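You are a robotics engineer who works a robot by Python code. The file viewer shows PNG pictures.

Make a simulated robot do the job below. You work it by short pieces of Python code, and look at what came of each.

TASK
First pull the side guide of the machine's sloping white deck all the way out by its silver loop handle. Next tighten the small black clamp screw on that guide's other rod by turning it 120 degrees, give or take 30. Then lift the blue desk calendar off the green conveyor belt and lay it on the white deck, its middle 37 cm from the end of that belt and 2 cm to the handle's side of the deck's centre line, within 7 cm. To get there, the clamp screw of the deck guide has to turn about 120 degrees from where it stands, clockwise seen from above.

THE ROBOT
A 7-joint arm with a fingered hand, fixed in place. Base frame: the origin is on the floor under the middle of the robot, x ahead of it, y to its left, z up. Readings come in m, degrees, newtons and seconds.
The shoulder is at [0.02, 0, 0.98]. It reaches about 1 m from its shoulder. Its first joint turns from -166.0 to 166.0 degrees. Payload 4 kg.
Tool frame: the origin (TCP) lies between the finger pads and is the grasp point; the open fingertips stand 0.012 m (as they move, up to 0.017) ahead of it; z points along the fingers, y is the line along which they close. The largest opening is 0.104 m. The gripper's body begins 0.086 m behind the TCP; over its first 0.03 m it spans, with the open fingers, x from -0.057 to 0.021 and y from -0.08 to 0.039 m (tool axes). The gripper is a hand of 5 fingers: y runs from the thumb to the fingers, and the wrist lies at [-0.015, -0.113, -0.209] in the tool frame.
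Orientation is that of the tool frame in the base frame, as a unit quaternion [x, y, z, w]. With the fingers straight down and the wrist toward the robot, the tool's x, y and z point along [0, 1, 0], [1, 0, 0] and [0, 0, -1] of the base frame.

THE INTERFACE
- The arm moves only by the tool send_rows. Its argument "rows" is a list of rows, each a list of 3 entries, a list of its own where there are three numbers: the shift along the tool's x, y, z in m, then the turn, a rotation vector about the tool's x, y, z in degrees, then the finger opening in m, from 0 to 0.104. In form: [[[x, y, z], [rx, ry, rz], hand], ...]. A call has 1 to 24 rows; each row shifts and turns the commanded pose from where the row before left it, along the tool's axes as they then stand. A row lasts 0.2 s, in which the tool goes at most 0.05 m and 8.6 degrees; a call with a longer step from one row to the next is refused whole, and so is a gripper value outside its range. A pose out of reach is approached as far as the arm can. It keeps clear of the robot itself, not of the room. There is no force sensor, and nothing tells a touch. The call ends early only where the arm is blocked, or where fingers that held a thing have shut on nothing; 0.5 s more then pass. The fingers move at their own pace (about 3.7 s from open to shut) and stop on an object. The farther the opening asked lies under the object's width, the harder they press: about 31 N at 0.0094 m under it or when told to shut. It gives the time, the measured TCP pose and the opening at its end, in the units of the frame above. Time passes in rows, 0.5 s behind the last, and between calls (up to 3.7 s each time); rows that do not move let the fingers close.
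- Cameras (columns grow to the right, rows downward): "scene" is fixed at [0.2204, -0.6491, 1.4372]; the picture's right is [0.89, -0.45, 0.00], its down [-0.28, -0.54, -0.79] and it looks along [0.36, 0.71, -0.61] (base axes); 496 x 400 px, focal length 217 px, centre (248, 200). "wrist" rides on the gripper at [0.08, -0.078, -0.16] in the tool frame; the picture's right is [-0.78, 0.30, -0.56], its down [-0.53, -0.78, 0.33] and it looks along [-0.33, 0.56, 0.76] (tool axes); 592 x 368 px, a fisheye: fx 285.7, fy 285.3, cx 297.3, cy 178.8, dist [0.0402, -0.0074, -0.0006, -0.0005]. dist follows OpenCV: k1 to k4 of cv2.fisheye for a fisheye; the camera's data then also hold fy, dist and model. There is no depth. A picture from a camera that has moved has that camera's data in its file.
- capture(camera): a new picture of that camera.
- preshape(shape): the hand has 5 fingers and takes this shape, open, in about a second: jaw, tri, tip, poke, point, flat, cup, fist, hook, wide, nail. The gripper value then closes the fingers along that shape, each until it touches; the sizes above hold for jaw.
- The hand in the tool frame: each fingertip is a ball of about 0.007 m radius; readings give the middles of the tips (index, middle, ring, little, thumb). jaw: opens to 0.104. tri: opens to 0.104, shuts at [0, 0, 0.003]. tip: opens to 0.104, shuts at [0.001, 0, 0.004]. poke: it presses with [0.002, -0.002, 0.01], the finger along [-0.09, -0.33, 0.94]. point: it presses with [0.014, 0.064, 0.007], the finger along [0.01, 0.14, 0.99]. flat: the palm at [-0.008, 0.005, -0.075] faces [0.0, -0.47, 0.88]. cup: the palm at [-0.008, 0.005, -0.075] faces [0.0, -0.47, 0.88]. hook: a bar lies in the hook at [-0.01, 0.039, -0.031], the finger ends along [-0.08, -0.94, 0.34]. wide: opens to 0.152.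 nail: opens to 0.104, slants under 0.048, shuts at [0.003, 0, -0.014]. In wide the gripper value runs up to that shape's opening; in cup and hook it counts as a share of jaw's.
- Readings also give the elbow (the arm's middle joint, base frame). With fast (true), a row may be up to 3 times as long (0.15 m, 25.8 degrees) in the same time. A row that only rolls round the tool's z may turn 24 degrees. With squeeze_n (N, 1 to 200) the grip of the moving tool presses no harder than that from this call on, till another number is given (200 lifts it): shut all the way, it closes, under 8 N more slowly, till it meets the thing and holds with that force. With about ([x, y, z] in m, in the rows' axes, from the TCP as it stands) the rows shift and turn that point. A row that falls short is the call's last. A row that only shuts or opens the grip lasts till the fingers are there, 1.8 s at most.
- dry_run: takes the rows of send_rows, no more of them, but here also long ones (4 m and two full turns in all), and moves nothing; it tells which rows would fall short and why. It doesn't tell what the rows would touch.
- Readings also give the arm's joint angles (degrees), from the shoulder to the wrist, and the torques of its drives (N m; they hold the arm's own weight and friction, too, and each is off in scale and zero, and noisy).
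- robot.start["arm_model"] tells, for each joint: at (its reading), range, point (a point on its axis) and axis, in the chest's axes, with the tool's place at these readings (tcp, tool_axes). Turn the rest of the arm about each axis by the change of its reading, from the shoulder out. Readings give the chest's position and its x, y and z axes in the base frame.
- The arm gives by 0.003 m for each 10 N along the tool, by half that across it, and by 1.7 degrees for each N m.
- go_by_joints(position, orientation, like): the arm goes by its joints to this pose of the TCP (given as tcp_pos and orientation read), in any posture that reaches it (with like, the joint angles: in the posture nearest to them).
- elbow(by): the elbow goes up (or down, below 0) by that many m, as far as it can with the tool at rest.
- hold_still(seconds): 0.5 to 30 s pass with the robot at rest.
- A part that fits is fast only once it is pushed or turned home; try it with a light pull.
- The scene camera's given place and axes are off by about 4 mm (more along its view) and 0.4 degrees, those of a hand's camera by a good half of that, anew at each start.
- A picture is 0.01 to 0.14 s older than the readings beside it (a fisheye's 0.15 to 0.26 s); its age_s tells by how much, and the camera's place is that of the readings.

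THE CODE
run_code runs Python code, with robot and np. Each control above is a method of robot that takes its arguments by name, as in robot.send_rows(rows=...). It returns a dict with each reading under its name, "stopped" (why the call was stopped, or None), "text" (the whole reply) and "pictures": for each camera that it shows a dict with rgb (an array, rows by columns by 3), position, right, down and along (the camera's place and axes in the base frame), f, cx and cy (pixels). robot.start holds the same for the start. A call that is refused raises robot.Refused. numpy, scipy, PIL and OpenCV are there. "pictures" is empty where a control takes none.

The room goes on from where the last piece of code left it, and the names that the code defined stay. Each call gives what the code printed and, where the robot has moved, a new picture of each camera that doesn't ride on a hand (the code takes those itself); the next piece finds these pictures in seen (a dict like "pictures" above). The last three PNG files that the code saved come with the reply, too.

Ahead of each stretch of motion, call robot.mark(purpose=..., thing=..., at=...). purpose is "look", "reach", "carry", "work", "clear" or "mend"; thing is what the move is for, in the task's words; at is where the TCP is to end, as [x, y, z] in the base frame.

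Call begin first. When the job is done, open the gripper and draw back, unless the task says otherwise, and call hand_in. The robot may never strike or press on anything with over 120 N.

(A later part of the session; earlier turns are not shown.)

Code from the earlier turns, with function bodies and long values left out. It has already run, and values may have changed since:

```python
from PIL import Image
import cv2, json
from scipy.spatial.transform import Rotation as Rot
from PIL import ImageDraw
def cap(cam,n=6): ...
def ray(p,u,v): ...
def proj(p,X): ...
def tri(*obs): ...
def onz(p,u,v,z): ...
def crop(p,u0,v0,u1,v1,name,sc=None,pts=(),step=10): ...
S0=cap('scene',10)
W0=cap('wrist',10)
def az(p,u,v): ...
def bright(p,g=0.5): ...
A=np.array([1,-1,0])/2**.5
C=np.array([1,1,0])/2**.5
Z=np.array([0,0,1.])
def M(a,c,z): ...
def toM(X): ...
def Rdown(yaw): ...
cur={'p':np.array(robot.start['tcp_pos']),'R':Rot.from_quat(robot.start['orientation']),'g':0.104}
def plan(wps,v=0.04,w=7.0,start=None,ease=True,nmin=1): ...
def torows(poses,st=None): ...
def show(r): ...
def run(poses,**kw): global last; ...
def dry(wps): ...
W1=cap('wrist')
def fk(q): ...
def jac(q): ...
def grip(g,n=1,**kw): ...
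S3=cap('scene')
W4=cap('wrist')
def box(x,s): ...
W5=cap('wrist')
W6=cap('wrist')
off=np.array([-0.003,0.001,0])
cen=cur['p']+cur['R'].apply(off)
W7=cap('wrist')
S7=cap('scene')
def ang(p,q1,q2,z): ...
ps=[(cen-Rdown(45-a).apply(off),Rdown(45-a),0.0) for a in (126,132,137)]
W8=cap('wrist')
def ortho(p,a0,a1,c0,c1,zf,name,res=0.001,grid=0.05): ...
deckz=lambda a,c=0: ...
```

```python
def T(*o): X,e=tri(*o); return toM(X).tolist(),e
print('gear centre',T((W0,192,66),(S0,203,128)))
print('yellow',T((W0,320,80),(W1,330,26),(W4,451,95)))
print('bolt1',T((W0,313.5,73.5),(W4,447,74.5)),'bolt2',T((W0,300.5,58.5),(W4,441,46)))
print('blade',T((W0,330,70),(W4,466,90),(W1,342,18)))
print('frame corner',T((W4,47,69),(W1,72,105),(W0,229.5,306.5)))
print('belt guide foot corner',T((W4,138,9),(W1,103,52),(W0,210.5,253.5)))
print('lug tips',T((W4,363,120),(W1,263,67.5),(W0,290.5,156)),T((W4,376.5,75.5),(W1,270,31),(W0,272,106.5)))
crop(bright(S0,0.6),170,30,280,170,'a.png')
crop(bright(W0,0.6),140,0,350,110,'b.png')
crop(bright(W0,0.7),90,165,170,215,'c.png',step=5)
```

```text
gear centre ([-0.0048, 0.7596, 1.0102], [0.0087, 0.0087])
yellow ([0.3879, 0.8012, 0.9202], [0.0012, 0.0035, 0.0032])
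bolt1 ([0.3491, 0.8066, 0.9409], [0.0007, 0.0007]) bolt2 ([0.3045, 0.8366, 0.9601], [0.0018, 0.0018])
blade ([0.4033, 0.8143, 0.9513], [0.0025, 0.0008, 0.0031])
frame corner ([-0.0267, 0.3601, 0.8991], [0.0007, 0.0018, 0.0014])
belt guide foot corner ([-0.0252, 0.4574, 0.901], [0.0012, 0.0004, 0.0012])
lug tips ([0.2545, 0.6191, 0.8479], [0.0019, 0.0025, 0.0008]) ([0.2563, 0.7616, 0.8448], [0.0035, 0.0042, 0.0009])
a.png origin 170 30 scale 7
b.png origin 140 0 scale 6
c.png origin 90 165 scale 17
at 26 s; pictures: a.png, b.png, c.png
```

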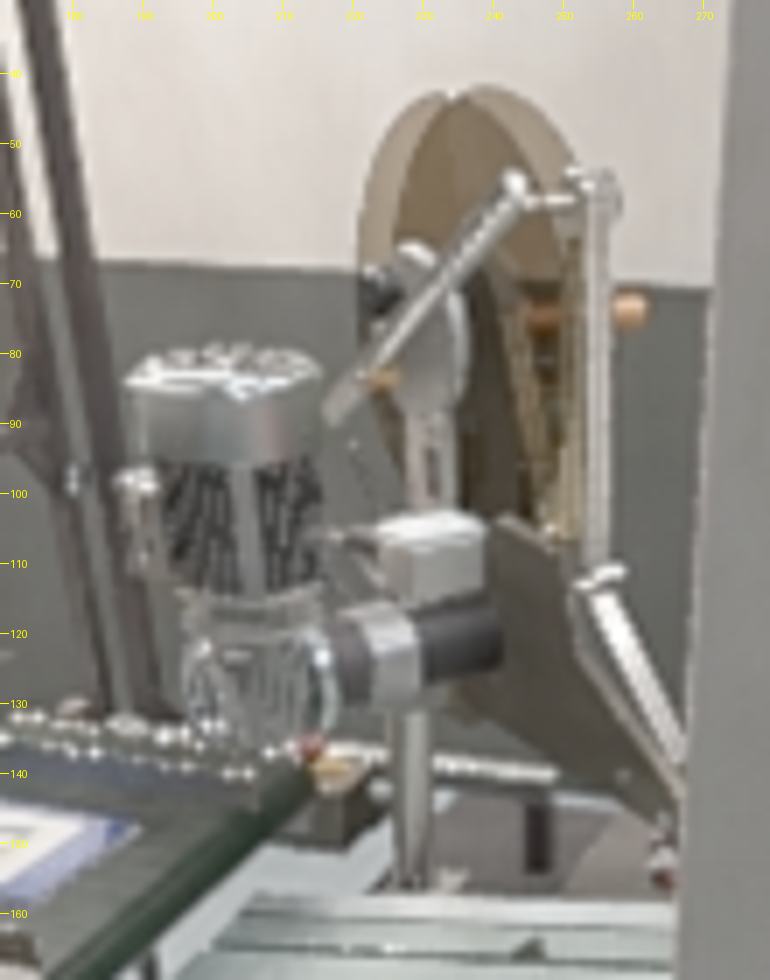

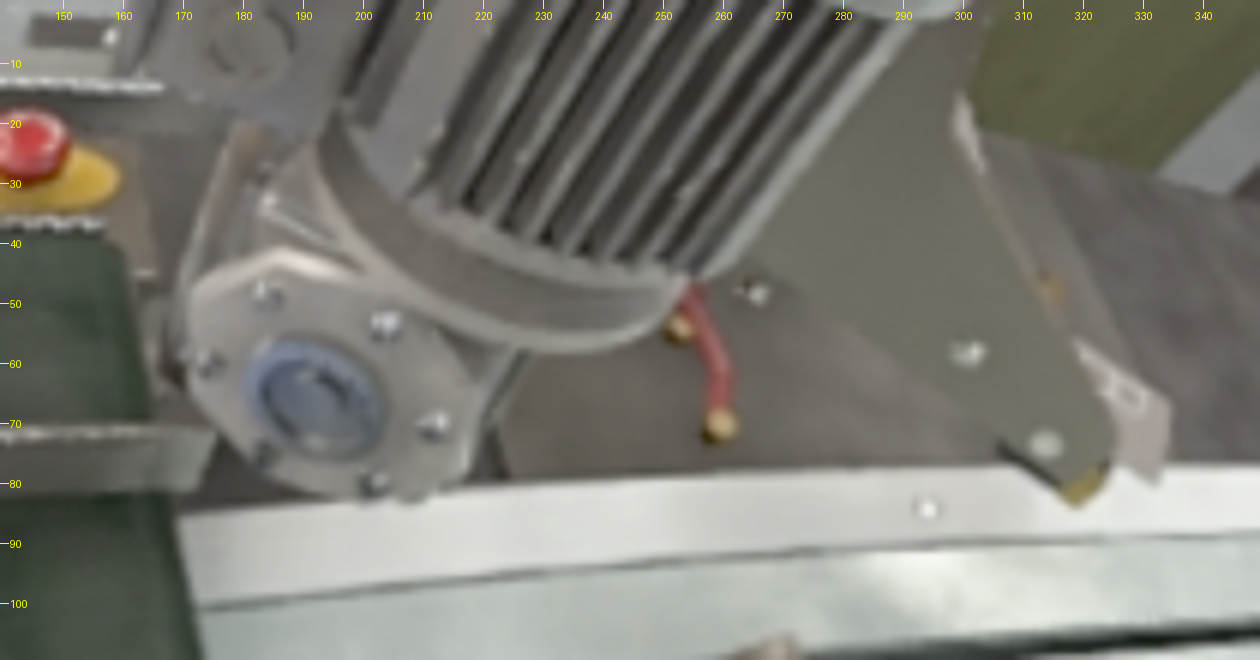

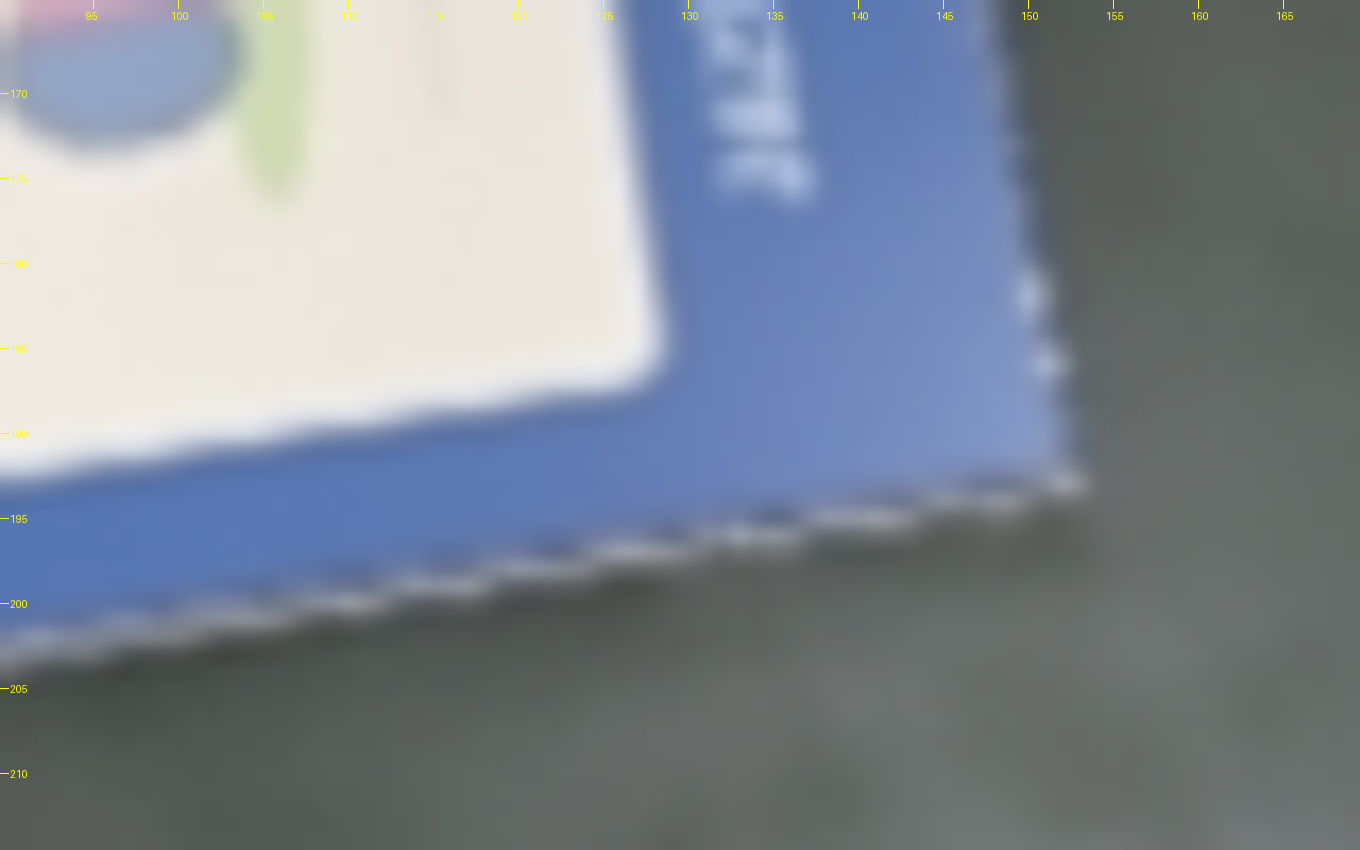

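```python
def azM(p,u,v):
    o,d=ray(p,u,v); o=toM(o); d=np.array([d@A,d@C,d[2]]); return o,np.arctan2(d[1],d[0]),np.arctan2(d[2],np.hypot(d[0],d[1]))
def inter(o1,t1,o2,t2):
    s=np.linalg.solve(np.array([[np.cos(t1),-np.cos(t2)],[np.sin(t1),-np.sin(t2)]]),o2[:2]-o1[:2]); return o1[:2]+s[0]*np.array([np.cos(t1),np.sin(t1)]),s
o1,l1,_=azM(S0,194.5,114); _,r1,e=azM(S0,216.5,114)
o2,l2,_=azM(W0,192.5,22); _,r2,_=azM(W0,254,48)
X,s=inter(o1,(l1+r1)/2,o2,(l2+r2)/2); print('motor axis',X,s,'radius',s[0]*np.sin((l1-r1)/2),s[1]*np.sin((l2-r2)/2))
for v in (83,114,128,137): print(v,o1[2]+s[0]*np.tan(azM(S0,204,v)[2]))
# guard posts in the scene picture, assuming they stand at the belt's sides
for q,c in [((90,175),0.33),((100,195),0.33),((185,125),0.98),((65,130),0.33),((175,90),0.98)]:
    o,d=ray(S0,*q); t=(c-o@C)/(d@C); print(q,toM(o+t*d))
crop(bright(S7,0.7),0,0,220,230,'a.png')
crop(bright(S3,0.7),0,0,220,230,'b.png')
```

```text
motor axis [0.02464681 0.76653936] [1.22164199 0.37643736] radius 0.05775320319709517 0.0531329735882641
83 1.241085924921255
114 1.0939289747600875
128 1.0193655182675667
137 0.9683778549888143
(90, 175) [-0.4125  0.33    0.8825]
(100, 195) [-0.4148  0.33    0.7598]
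(185, 125) [-0.2614  0.98    0.9369]
(65, 130) [-0.424   0.33    1.1054]
(175, 90) [-0.2893  0.98    1.1531]
a.png origin 0 0 scale 4
b.png origin 0 0 scale 4
at 26 s; pictures: a.png, b.png
```

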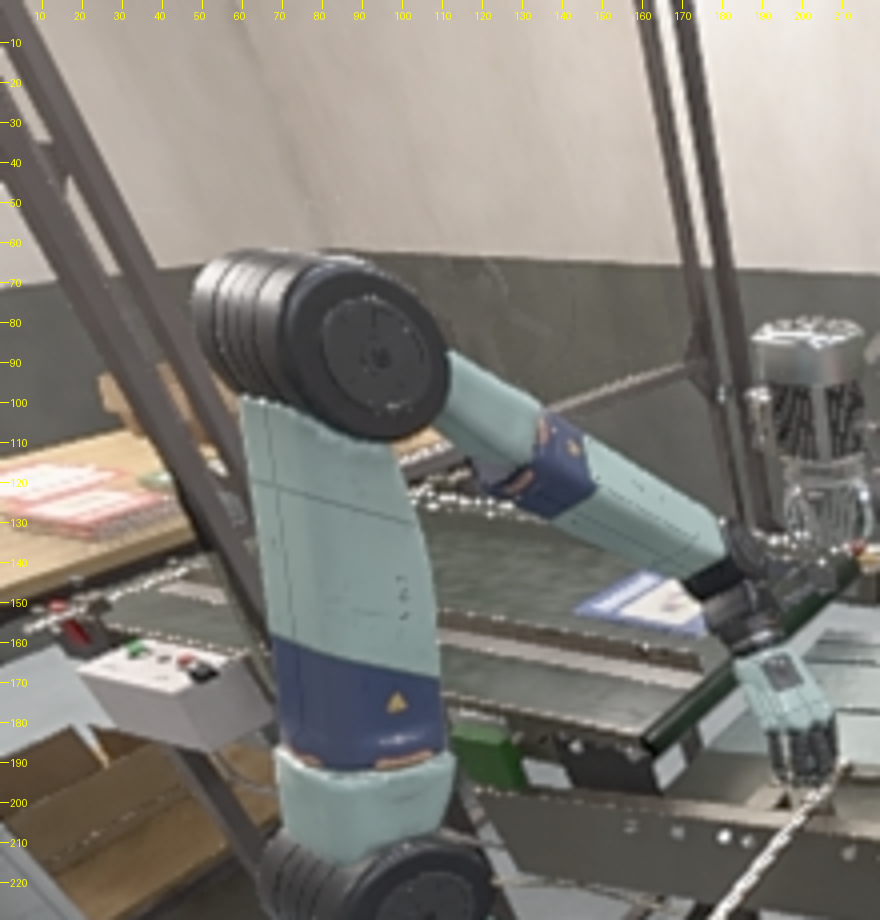

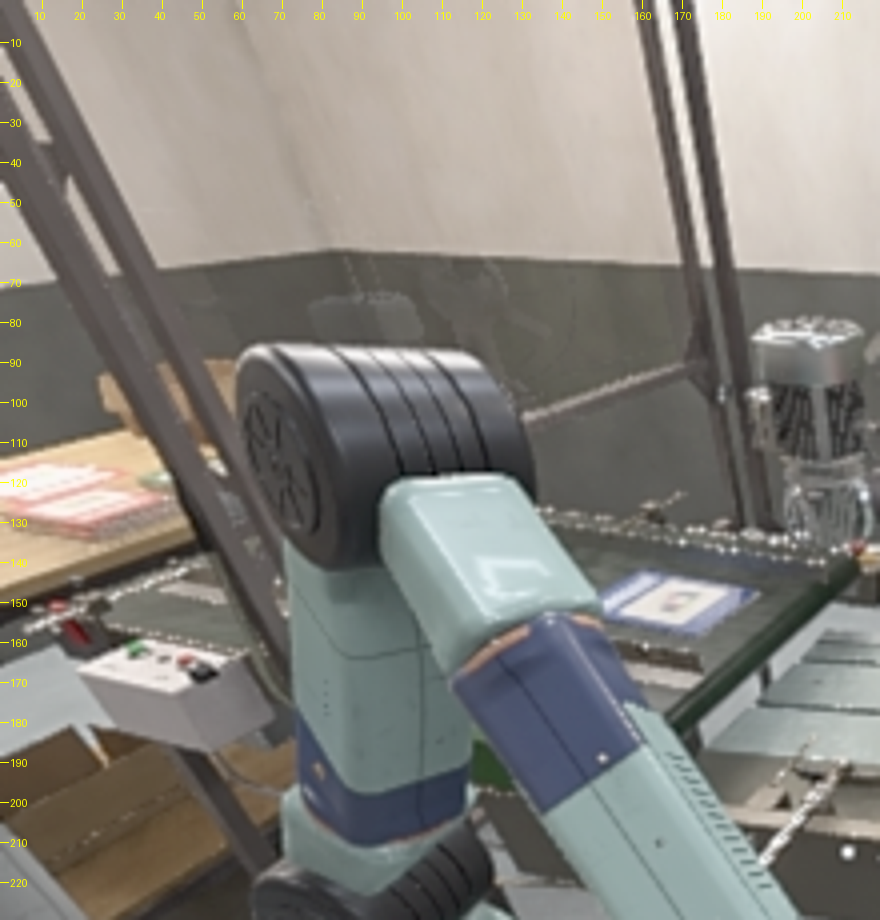

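```python
robot.mark(purpose='clear',thing='small black clamp screw',at=M(0.19,0.372,0.92).round(3).tolist())
r=run([(M(0.1905,0.371,0.887),Rdown(-92),0.02),(M(0.1905,0.371,0.887),Rdown(-92),0.034)])
W9=cap('wrist')
crop(bright(W9,0.7),230,170,350,290,'c.png')
if r['finger_gap']>0.028:
    robot.mark(purpose='reach',thing='blue desk calendar',at=M(-0.198,0.659,0.895).round(3).tolist())
    ps=plan([(M(0.19,0.372,0.915),Rdown(-91),0.04),(M(0.15,0.395,0.965),Rdown(-55),0.06),(M(0.02,0.48,0.975),Rdown(32),0.104)],v=0.03,w=7.5)
    r=run(ps)
    W10=cap('wrist',12); S10=cap('scene',12)
    crop(bright(W10,0.8),0,0,592,368,'a.png',step=20)
    crop(bright(W10,0.8),40,0,260,160,'b.png')
```

```text
t 27.8 stopped None tcp [0.398, 0.1286, 0.8857] M [0.1905 0.3724 0.8857] err(M) [-0.      0.0014 -0.0013] rot err [ 0.11 -0.    0.06] gap 0.0368
 q [-31.6, 22.2, 2.1, 106.5, -30.8, 77.2, 139.8] tau [0.31, -14.88, 0.03, -6.98, -0.49, 0.7, -0.03] elbow [0.1403, 0.0754, 1.3309]
 tips [[0.0065, 0.0242, 0.0044], [-0.0117, 0.0242, 0.0036], [-0.0278, 0.0241, -0.0001], [-0.0431, 0.0261, -0.0114], [0.0001, -0.025, 0.0025]]
c.png origin 230 170 scale 9
t 32.0 stopped None tcp [0.3554, 0.3262, 0.9742] M [0.0206 0.482  0.9742] err(M) [ 0.0006  0.002  -0.0008] rot err [-0.47 -0.13  0.15] gap 0.104
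 q [-33.2, 2.6, 13.1, 115.3, -20.5, 27.1, 29.6] tau [-0.18, -10.36, 0.9, -8.85, -0.23, -0.64, 0.02] elbow [0.0342, 0.0087, 1.3582]
 tips [[0.0072, 0.0594, 0.0034], [-0.011, 0.0589, 0.004], [-0.0284, 0.0599, 0.0011], [-0.043, 0.057, -0.0189], [-0.0004, -0.0607, 0.0022]]
a.png origin 0 0 scale 2
b.png origin 40 0 scale 6
at 32 s; pictures: scene, c.png, a.png, b.png
```

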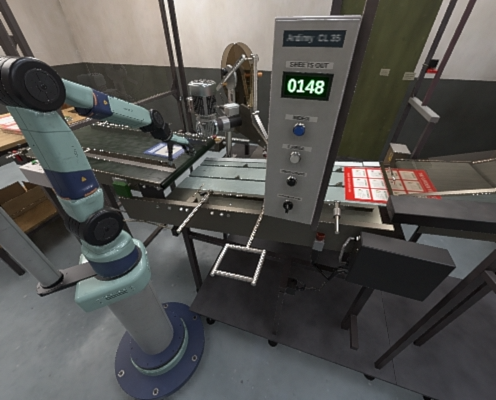

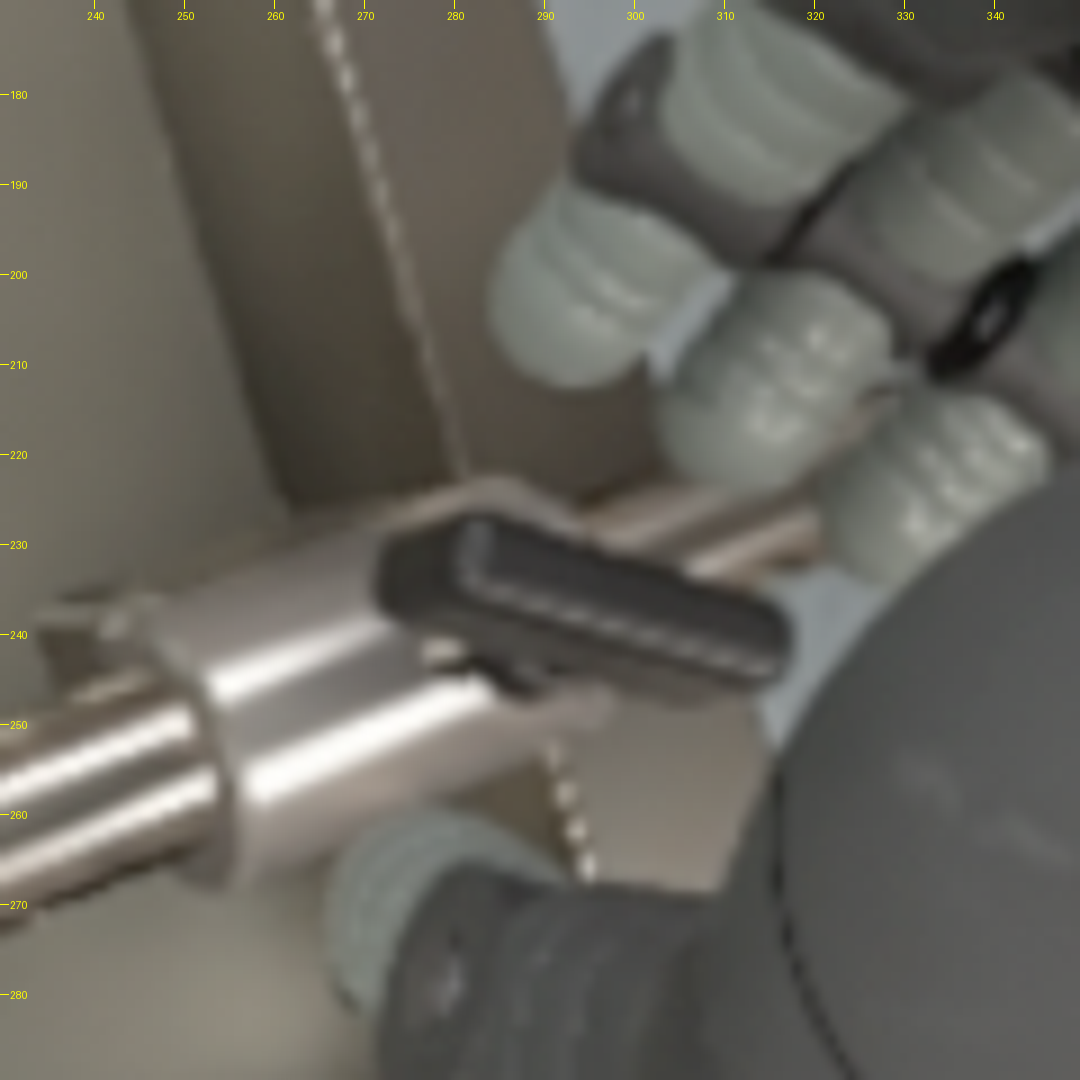

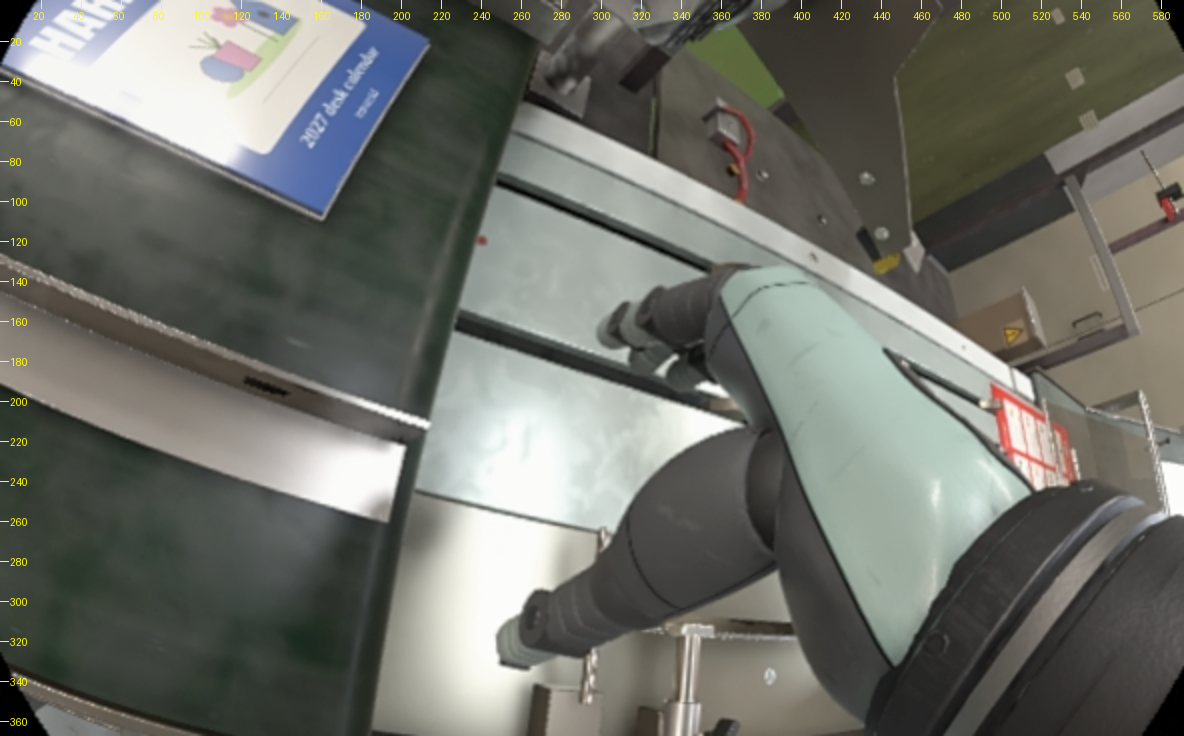

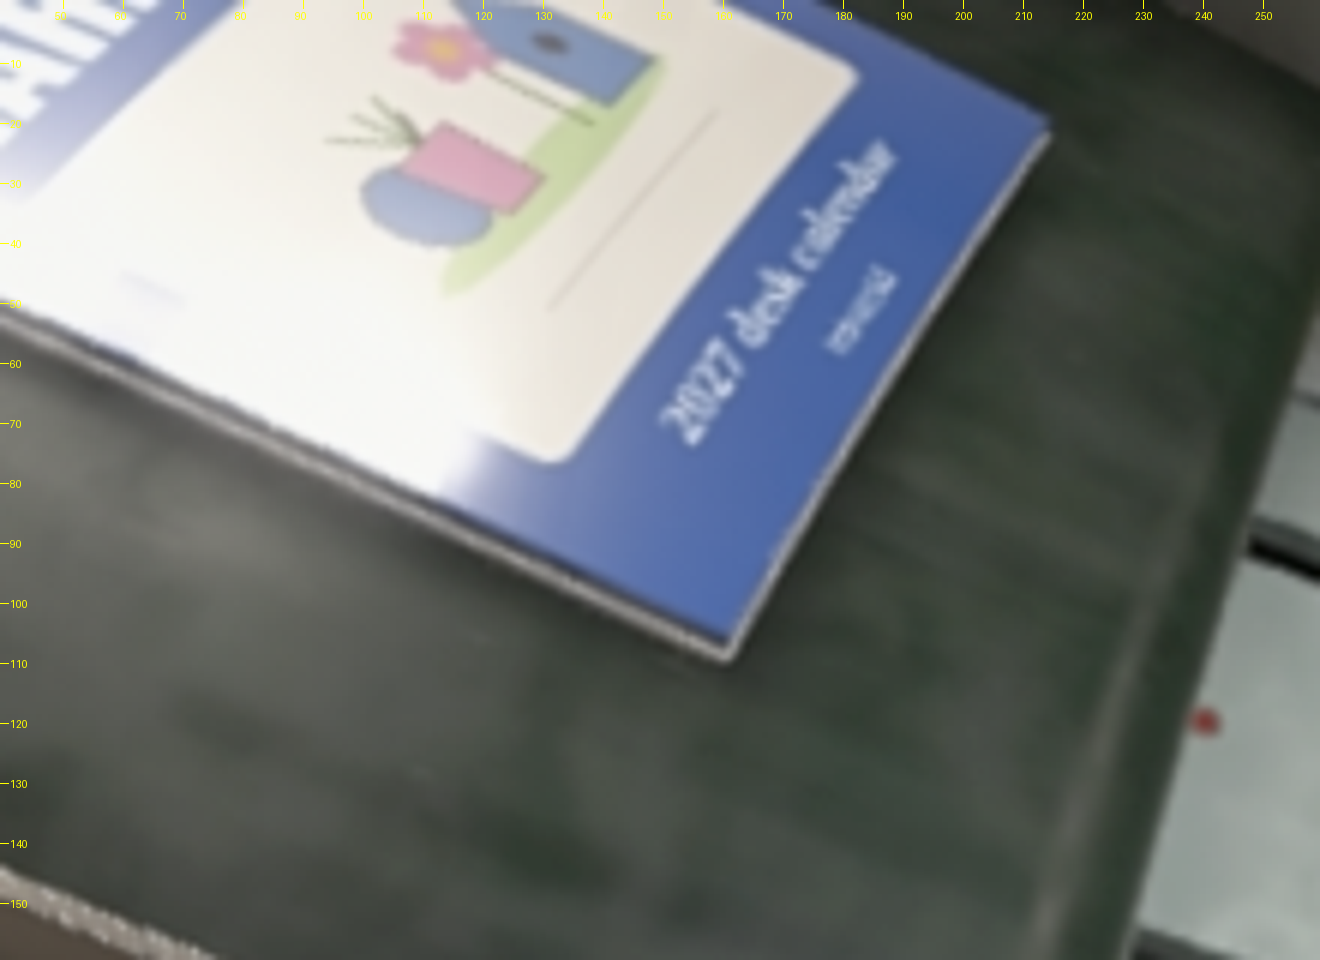

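```python
print('screw now',ang(W9,(284,226.3),(315,236),0.89),ang(W9,(283,235),(313,244),0.89))
from scipy.ndimage import map_coordinates
def prof(p,X0,X1,nrm,ss,n=40):
    out=[]
    for s in ss:
        uv=np.array([proj(p,X0+(X1-X0)*t+nrm*s) for t in np.linspace(0,1,n)])
        out.append([map_coordinates(p['rgb'][...,k].astype(float),uv[:,::-1].T,order=1).mean() for k in range(3)])
    return np.array(out)
print(T((W10,160.5,105.7),(W0,152.2,192.3)),T((W10,214.5,19.5),(W0,140.5,112.3)),T((W10,131,6.5),(W0,91.3,140.2)),T((W10,113.3,7.7),(W0,82.5,149)))
ortho(bright(W10,0.7),-0.32,-0.0,0.54,0.78,lambda a,c:0.906+0*a,'a.png',res=0.00025,grid=0.02)
ortho(bright(W0,0.7),-0.32,-0.0,0.54,0.78,lambda a,c:0.906+0*a,'b.png',res=0.00025,grid=0.02)
print(toM(W10['position']))
crop(W10,140,85,185,120,'c.png',step=5)
```

```text
screw now (np.float64(-124.1), np.float64(0.0254)) (np.float64(-124.3), np.float64(0.0241))
([-0.0942, 0.5791, 0.9055], [0.0004, 0.0004]) ([-0.0869, 0.7288, 0.9074], [0.0001, 0.0001]) ([-0.1805, 0.686, 0.9069], [0.0001, 0.0001]) ([-0.1968, 0.6731, 0.9064], [0.0005, 0.0005])
[-0.0764  0.4228  1.1323]
c.png origin 140 85 scale 31
at 32 s; pictures: a.png, b.png, c.png
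```

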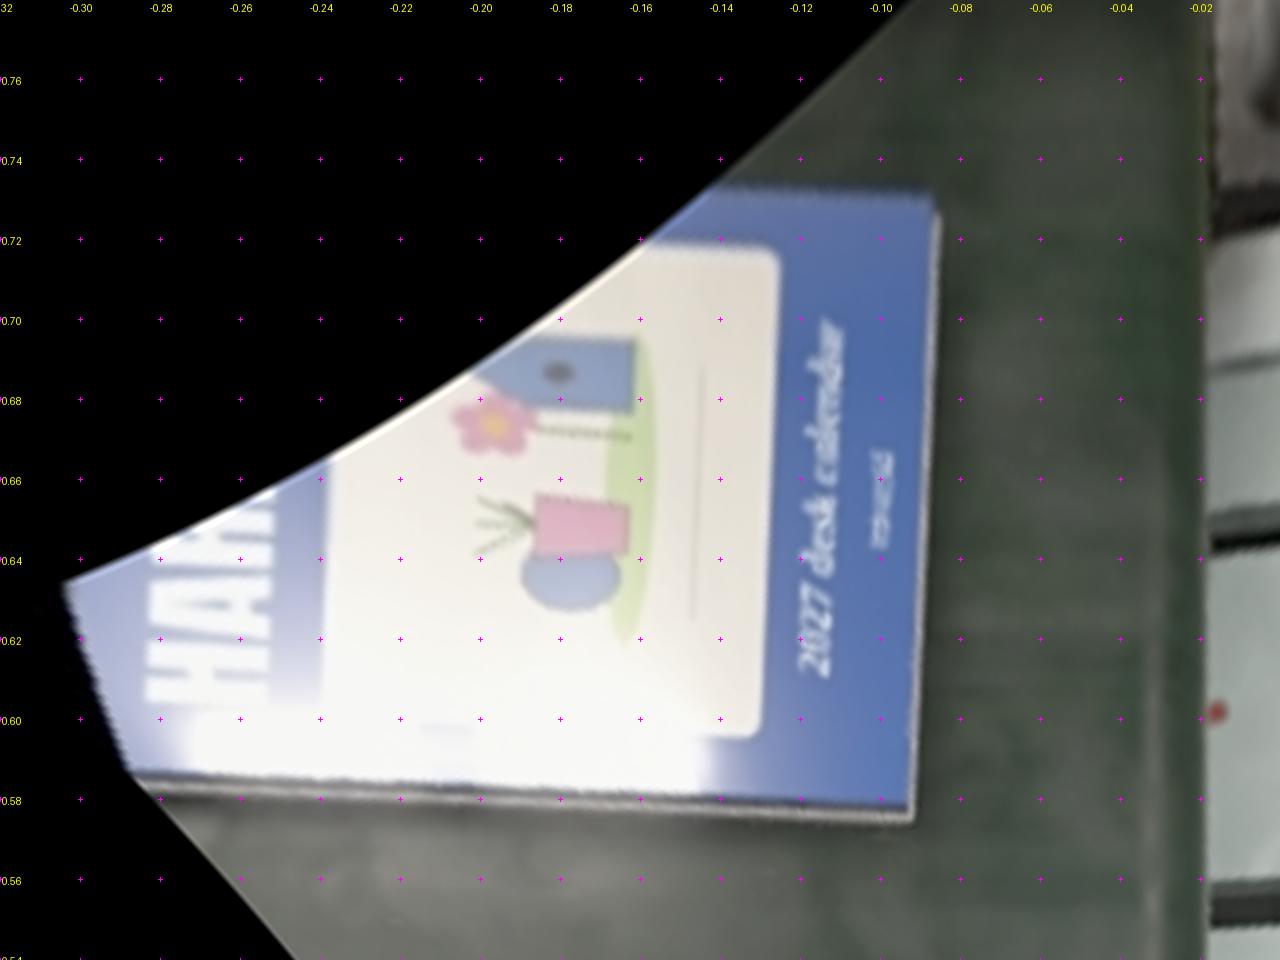

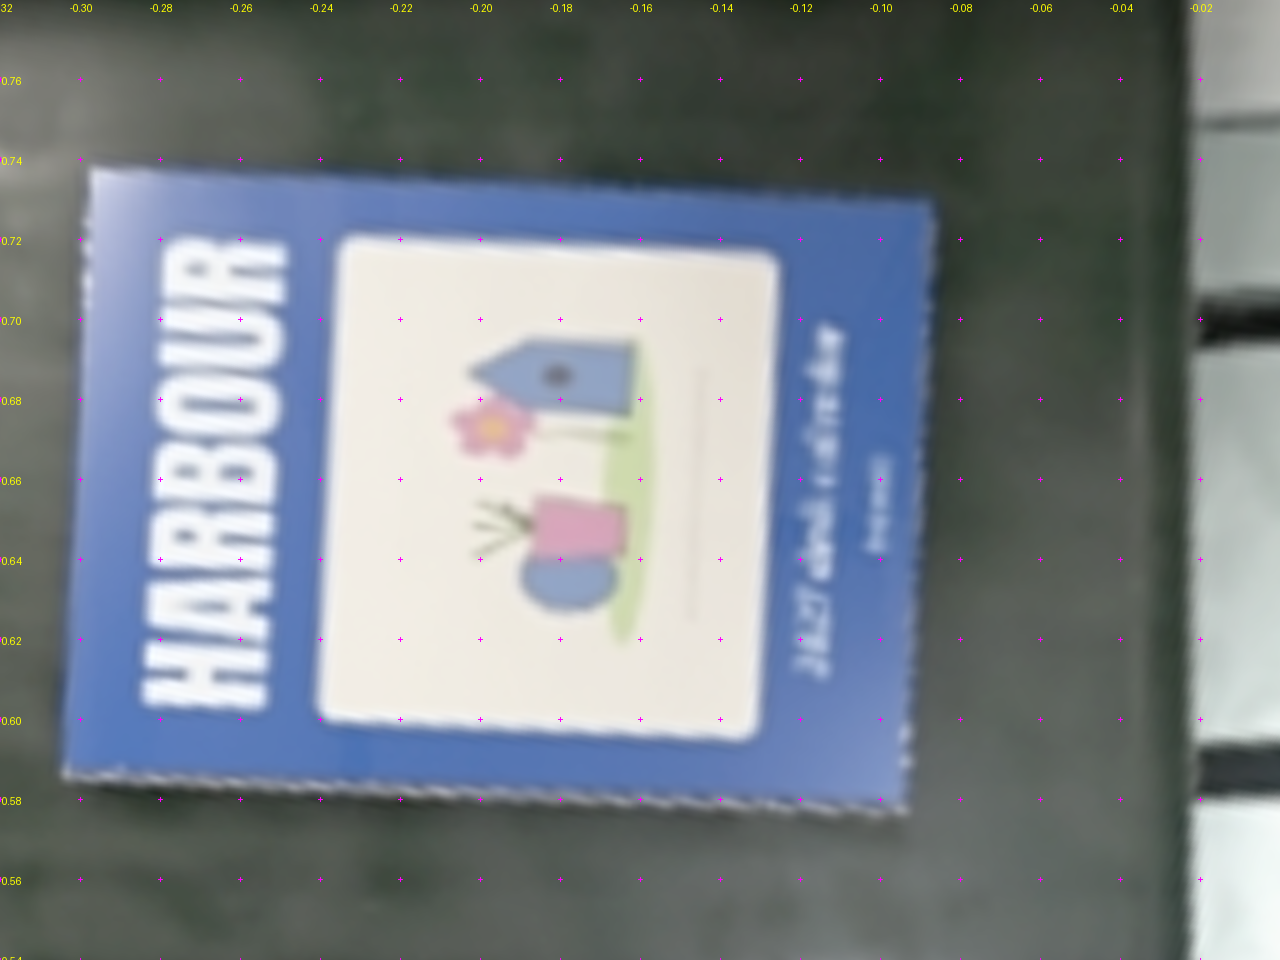

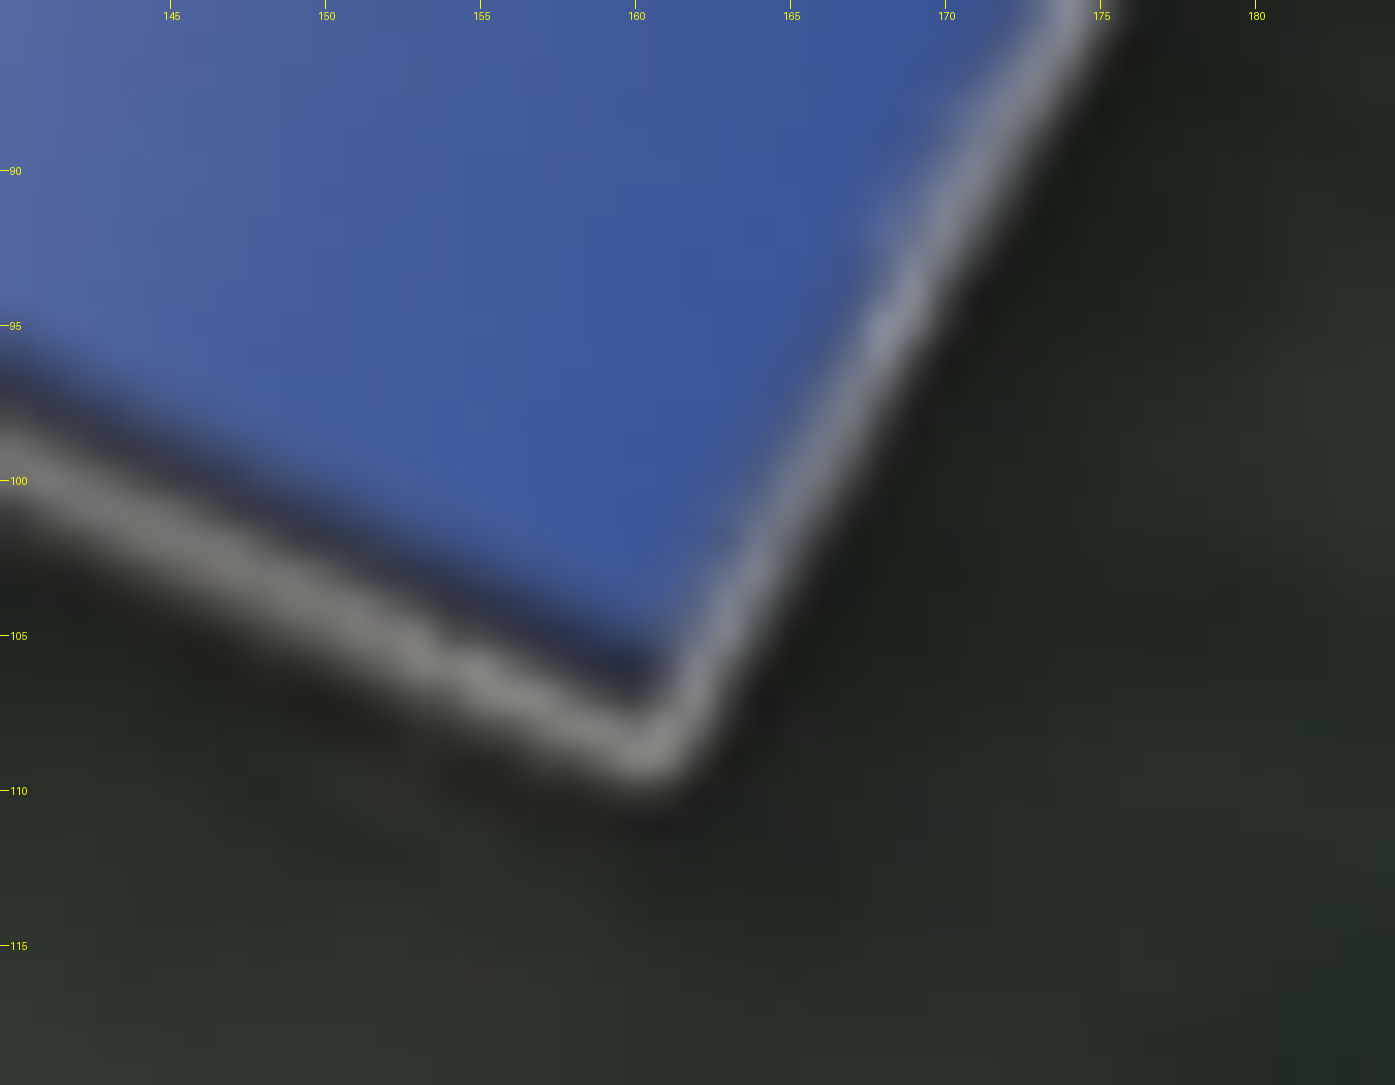

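```python
robot.mark(purpose='reach',thing='blue desk calendar',at=M(-0.198,0.658,0.895).round(3).tolist())
r=robot.preshape(shape='wide'); last=r; cur['g']=0.152; show(r); print(r['text'])
W11=cap('wrist',12); S11=cap('scene',12)
def tipsW(r): return np.array(r['tcp_pos'])+Rot.from_quat(r['orientation']).apply(r['fingertips'])
crop(bright(W11,0.7),220,90,420,368,'a.png',pts=tipsW(r))
crop(bright(S11,0.7),145,115,205,175,'b.png',pts=tipsW(r))
```

```text
t 32.9 stopped None tcp [0.3553, 0.3261, 0.9743] M [0.0206 0.4818 0.9743] err(M) [ 0.0006  0.0018 -0.0007] rot err [-0.47 -0.13  0.15] gap 0.1505
 q [-33.2, 2.6, 13.1, 115.3, -20.5, 27.2, 29.7] tau [0.26, -9.95, 0.56, -9.25, -0.17, -0.72, 0.0] elbow [0.0342, 0.0087, 1.3582]
 tips [[0.0054, 0.0821, -0.0137], [-0.0108, 0.0813, -0.0119], [-0.0265, 0.0821, -0.0156], [-0.0452, 0.0744, -0.0332], [0.0001, -0.0825, -0.0145]]
t: 32.9
tcp_pos: [0.3553, 0.3261, 0.9743]
orientation: [0.486, 0.874, 0.003, 0.003]
finger_gap: 0.1505
shape: wide
fingertips: [[0.0054, 0.0821, -0.0137], [-0.0108, 0.0813, -0.0119], [-0.0265, 0.0821, -0.0156], [-0.0452, 0.0744, -0.0332], [0.0001, -0.0825, -0.0145]]
joint angles: [-33.2, 2.6, 13.1, 115.3, -20.5, 27.2, 29.7]
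joint torques: [0.26, -9.95, 0.56, -9.25, -0.17, -0.72, 0.0]
elbow: [0.0342, 0.0087, 1.3582]
chest position: [-0.0001, 0.0003, 0.9807]
chest axes: [[1.0, 0.0, 0.0], [0.0, 1.0, 0.0], [0.0, 0.0, 1.0]]
a.png origin 220 90 scale 3
b.png origin 145 115 scale 18
at 33 s; pictures: scene, a.png, b.png
```

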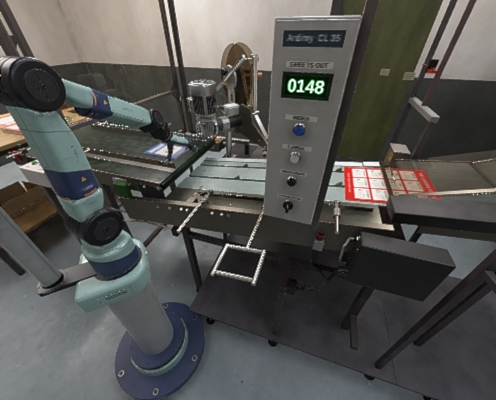

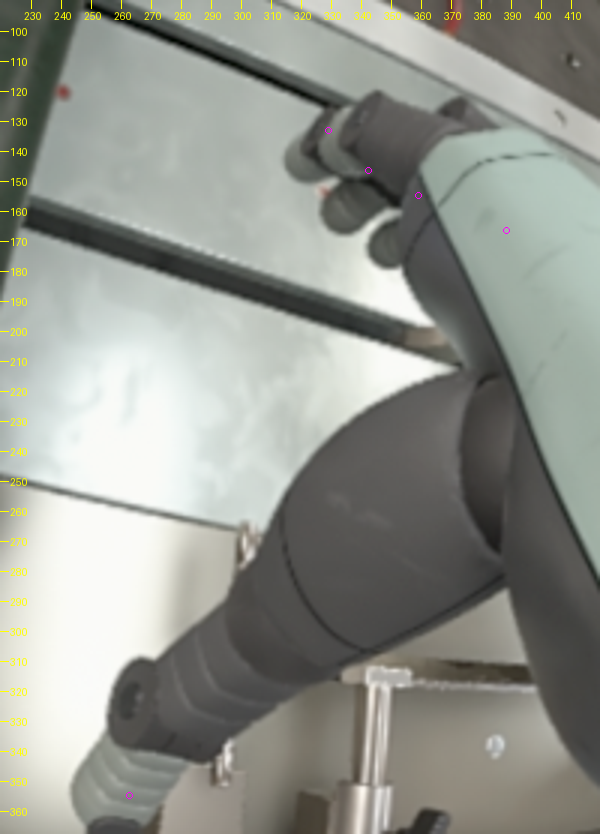

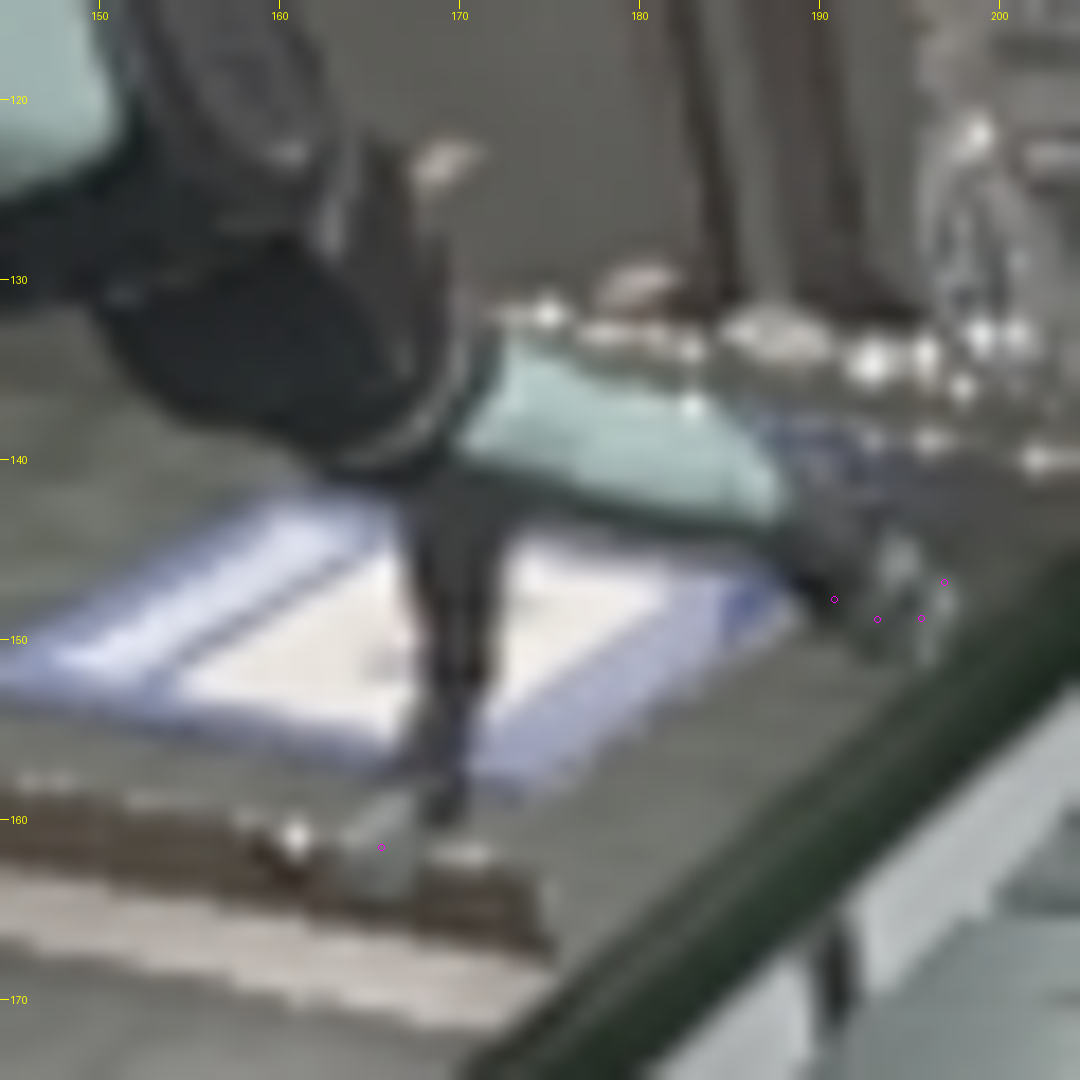

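```python
W11=cap('wrist',12); S11=cap('scene',12)
crop(bright(W11,0.6),225,280,325,368,'a.png',pts=tipsW(r))
crop(bright(W11,0.6),300,100,400,190,'b.png',pts=tipsW(r))
crop(bright(S11,0.7),145,115,205,175,'c.png',pts=tipsW(r))
```

```text
a.png origin 225 280 scale 12
b.png origin 300 100 scale 12
c.png origin 145 115 scale 18
at 33 s; pictures: a.png, b.png, c.png
```

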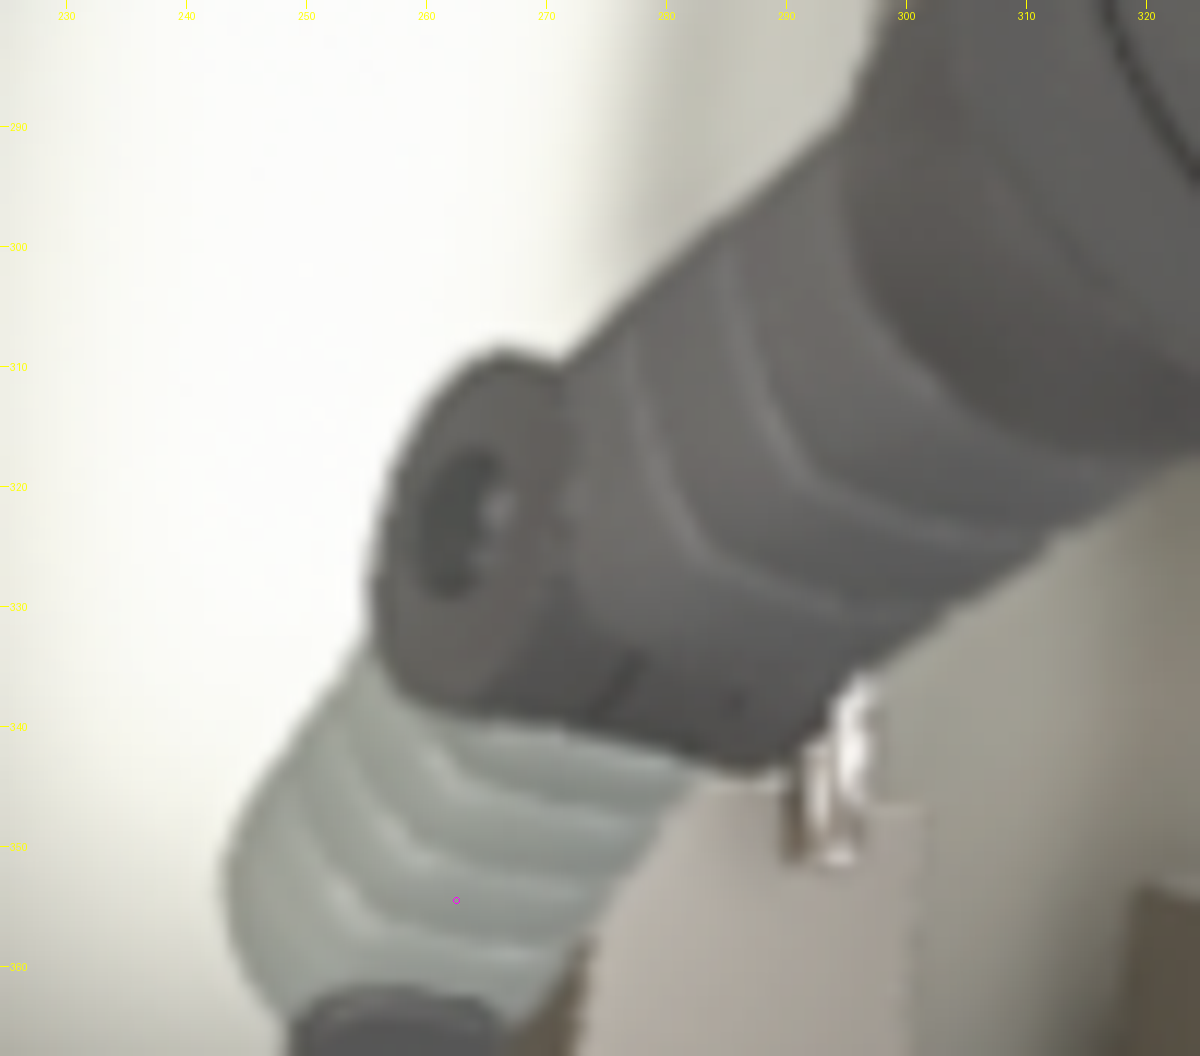

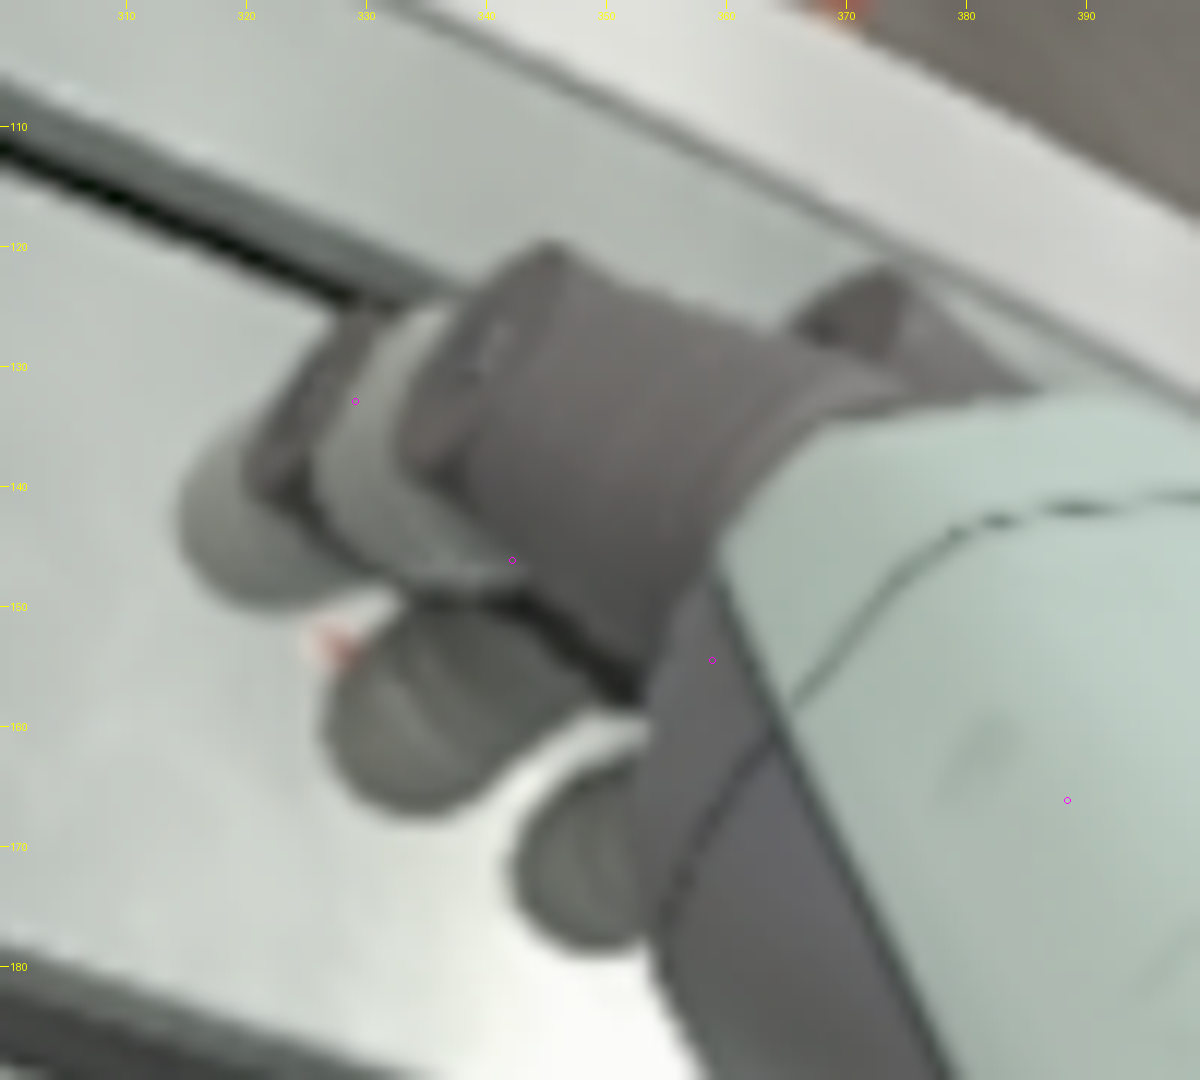

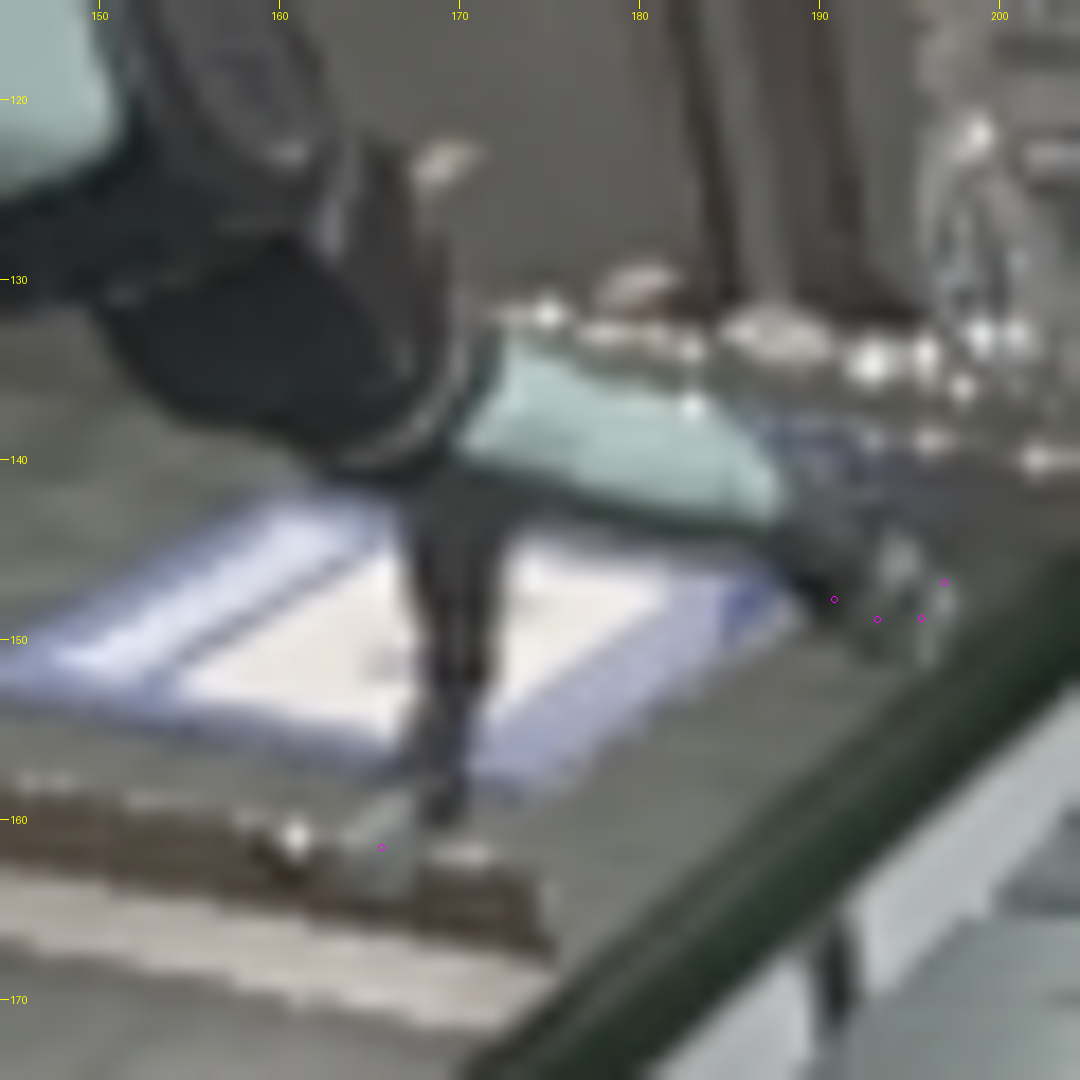

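```python
def intool(p,r,u,v,x):
    o,d=ray(p,u,v); R=Rot.from_quat(r['orientation']); o=R.inv().apply(o-np.array(r['tcp_pos'])); d=R.inv().apply(d); return (o+d*(x-o[0])/d[0]).round(4)
print('wide thumb IP',intool(W11,r,263,323,0.0085),intool(W11,r,275,326,0),'tip',intool(W11,r,257,353,0))
print('wide index PIP',intool(W11,r,339.5,129.5,0.014),'DIP',intool(W11,r,326,133,0.013),'tip',intool(W11,r,322,142.5,0.006), 'mid tip',intool(W11,r,334.5,160,-0.011))
crop(bright(W10,0.6),225,265,325,355,'a.png')
crop(bright(W9,0.6),240,130,400,330,'b.png')
crop(bright(S0,0.6),95,45,175,115,'c.png')
```

```text
wide thumb IP [ 0.0085 -0.0663 -0.0188] [ 0.     -0.0653 -0.0169] tip [ 0.     -0.0828 -0.0078]
wide index PIP [ 0.014   0.0589 -0.0429] DIP [ 0.013   0.0689 -0.0236] tip [ 0.006   0.0739 -0.0084] mid tip [-0.011   0.0692 -0.006 ]
a.png origin 225 265 scale 12
b.png origin 240 130 scale 5
c.png origin 95 45 scale 15
at 33 s; pictures: a.png, b.png, c.png
```

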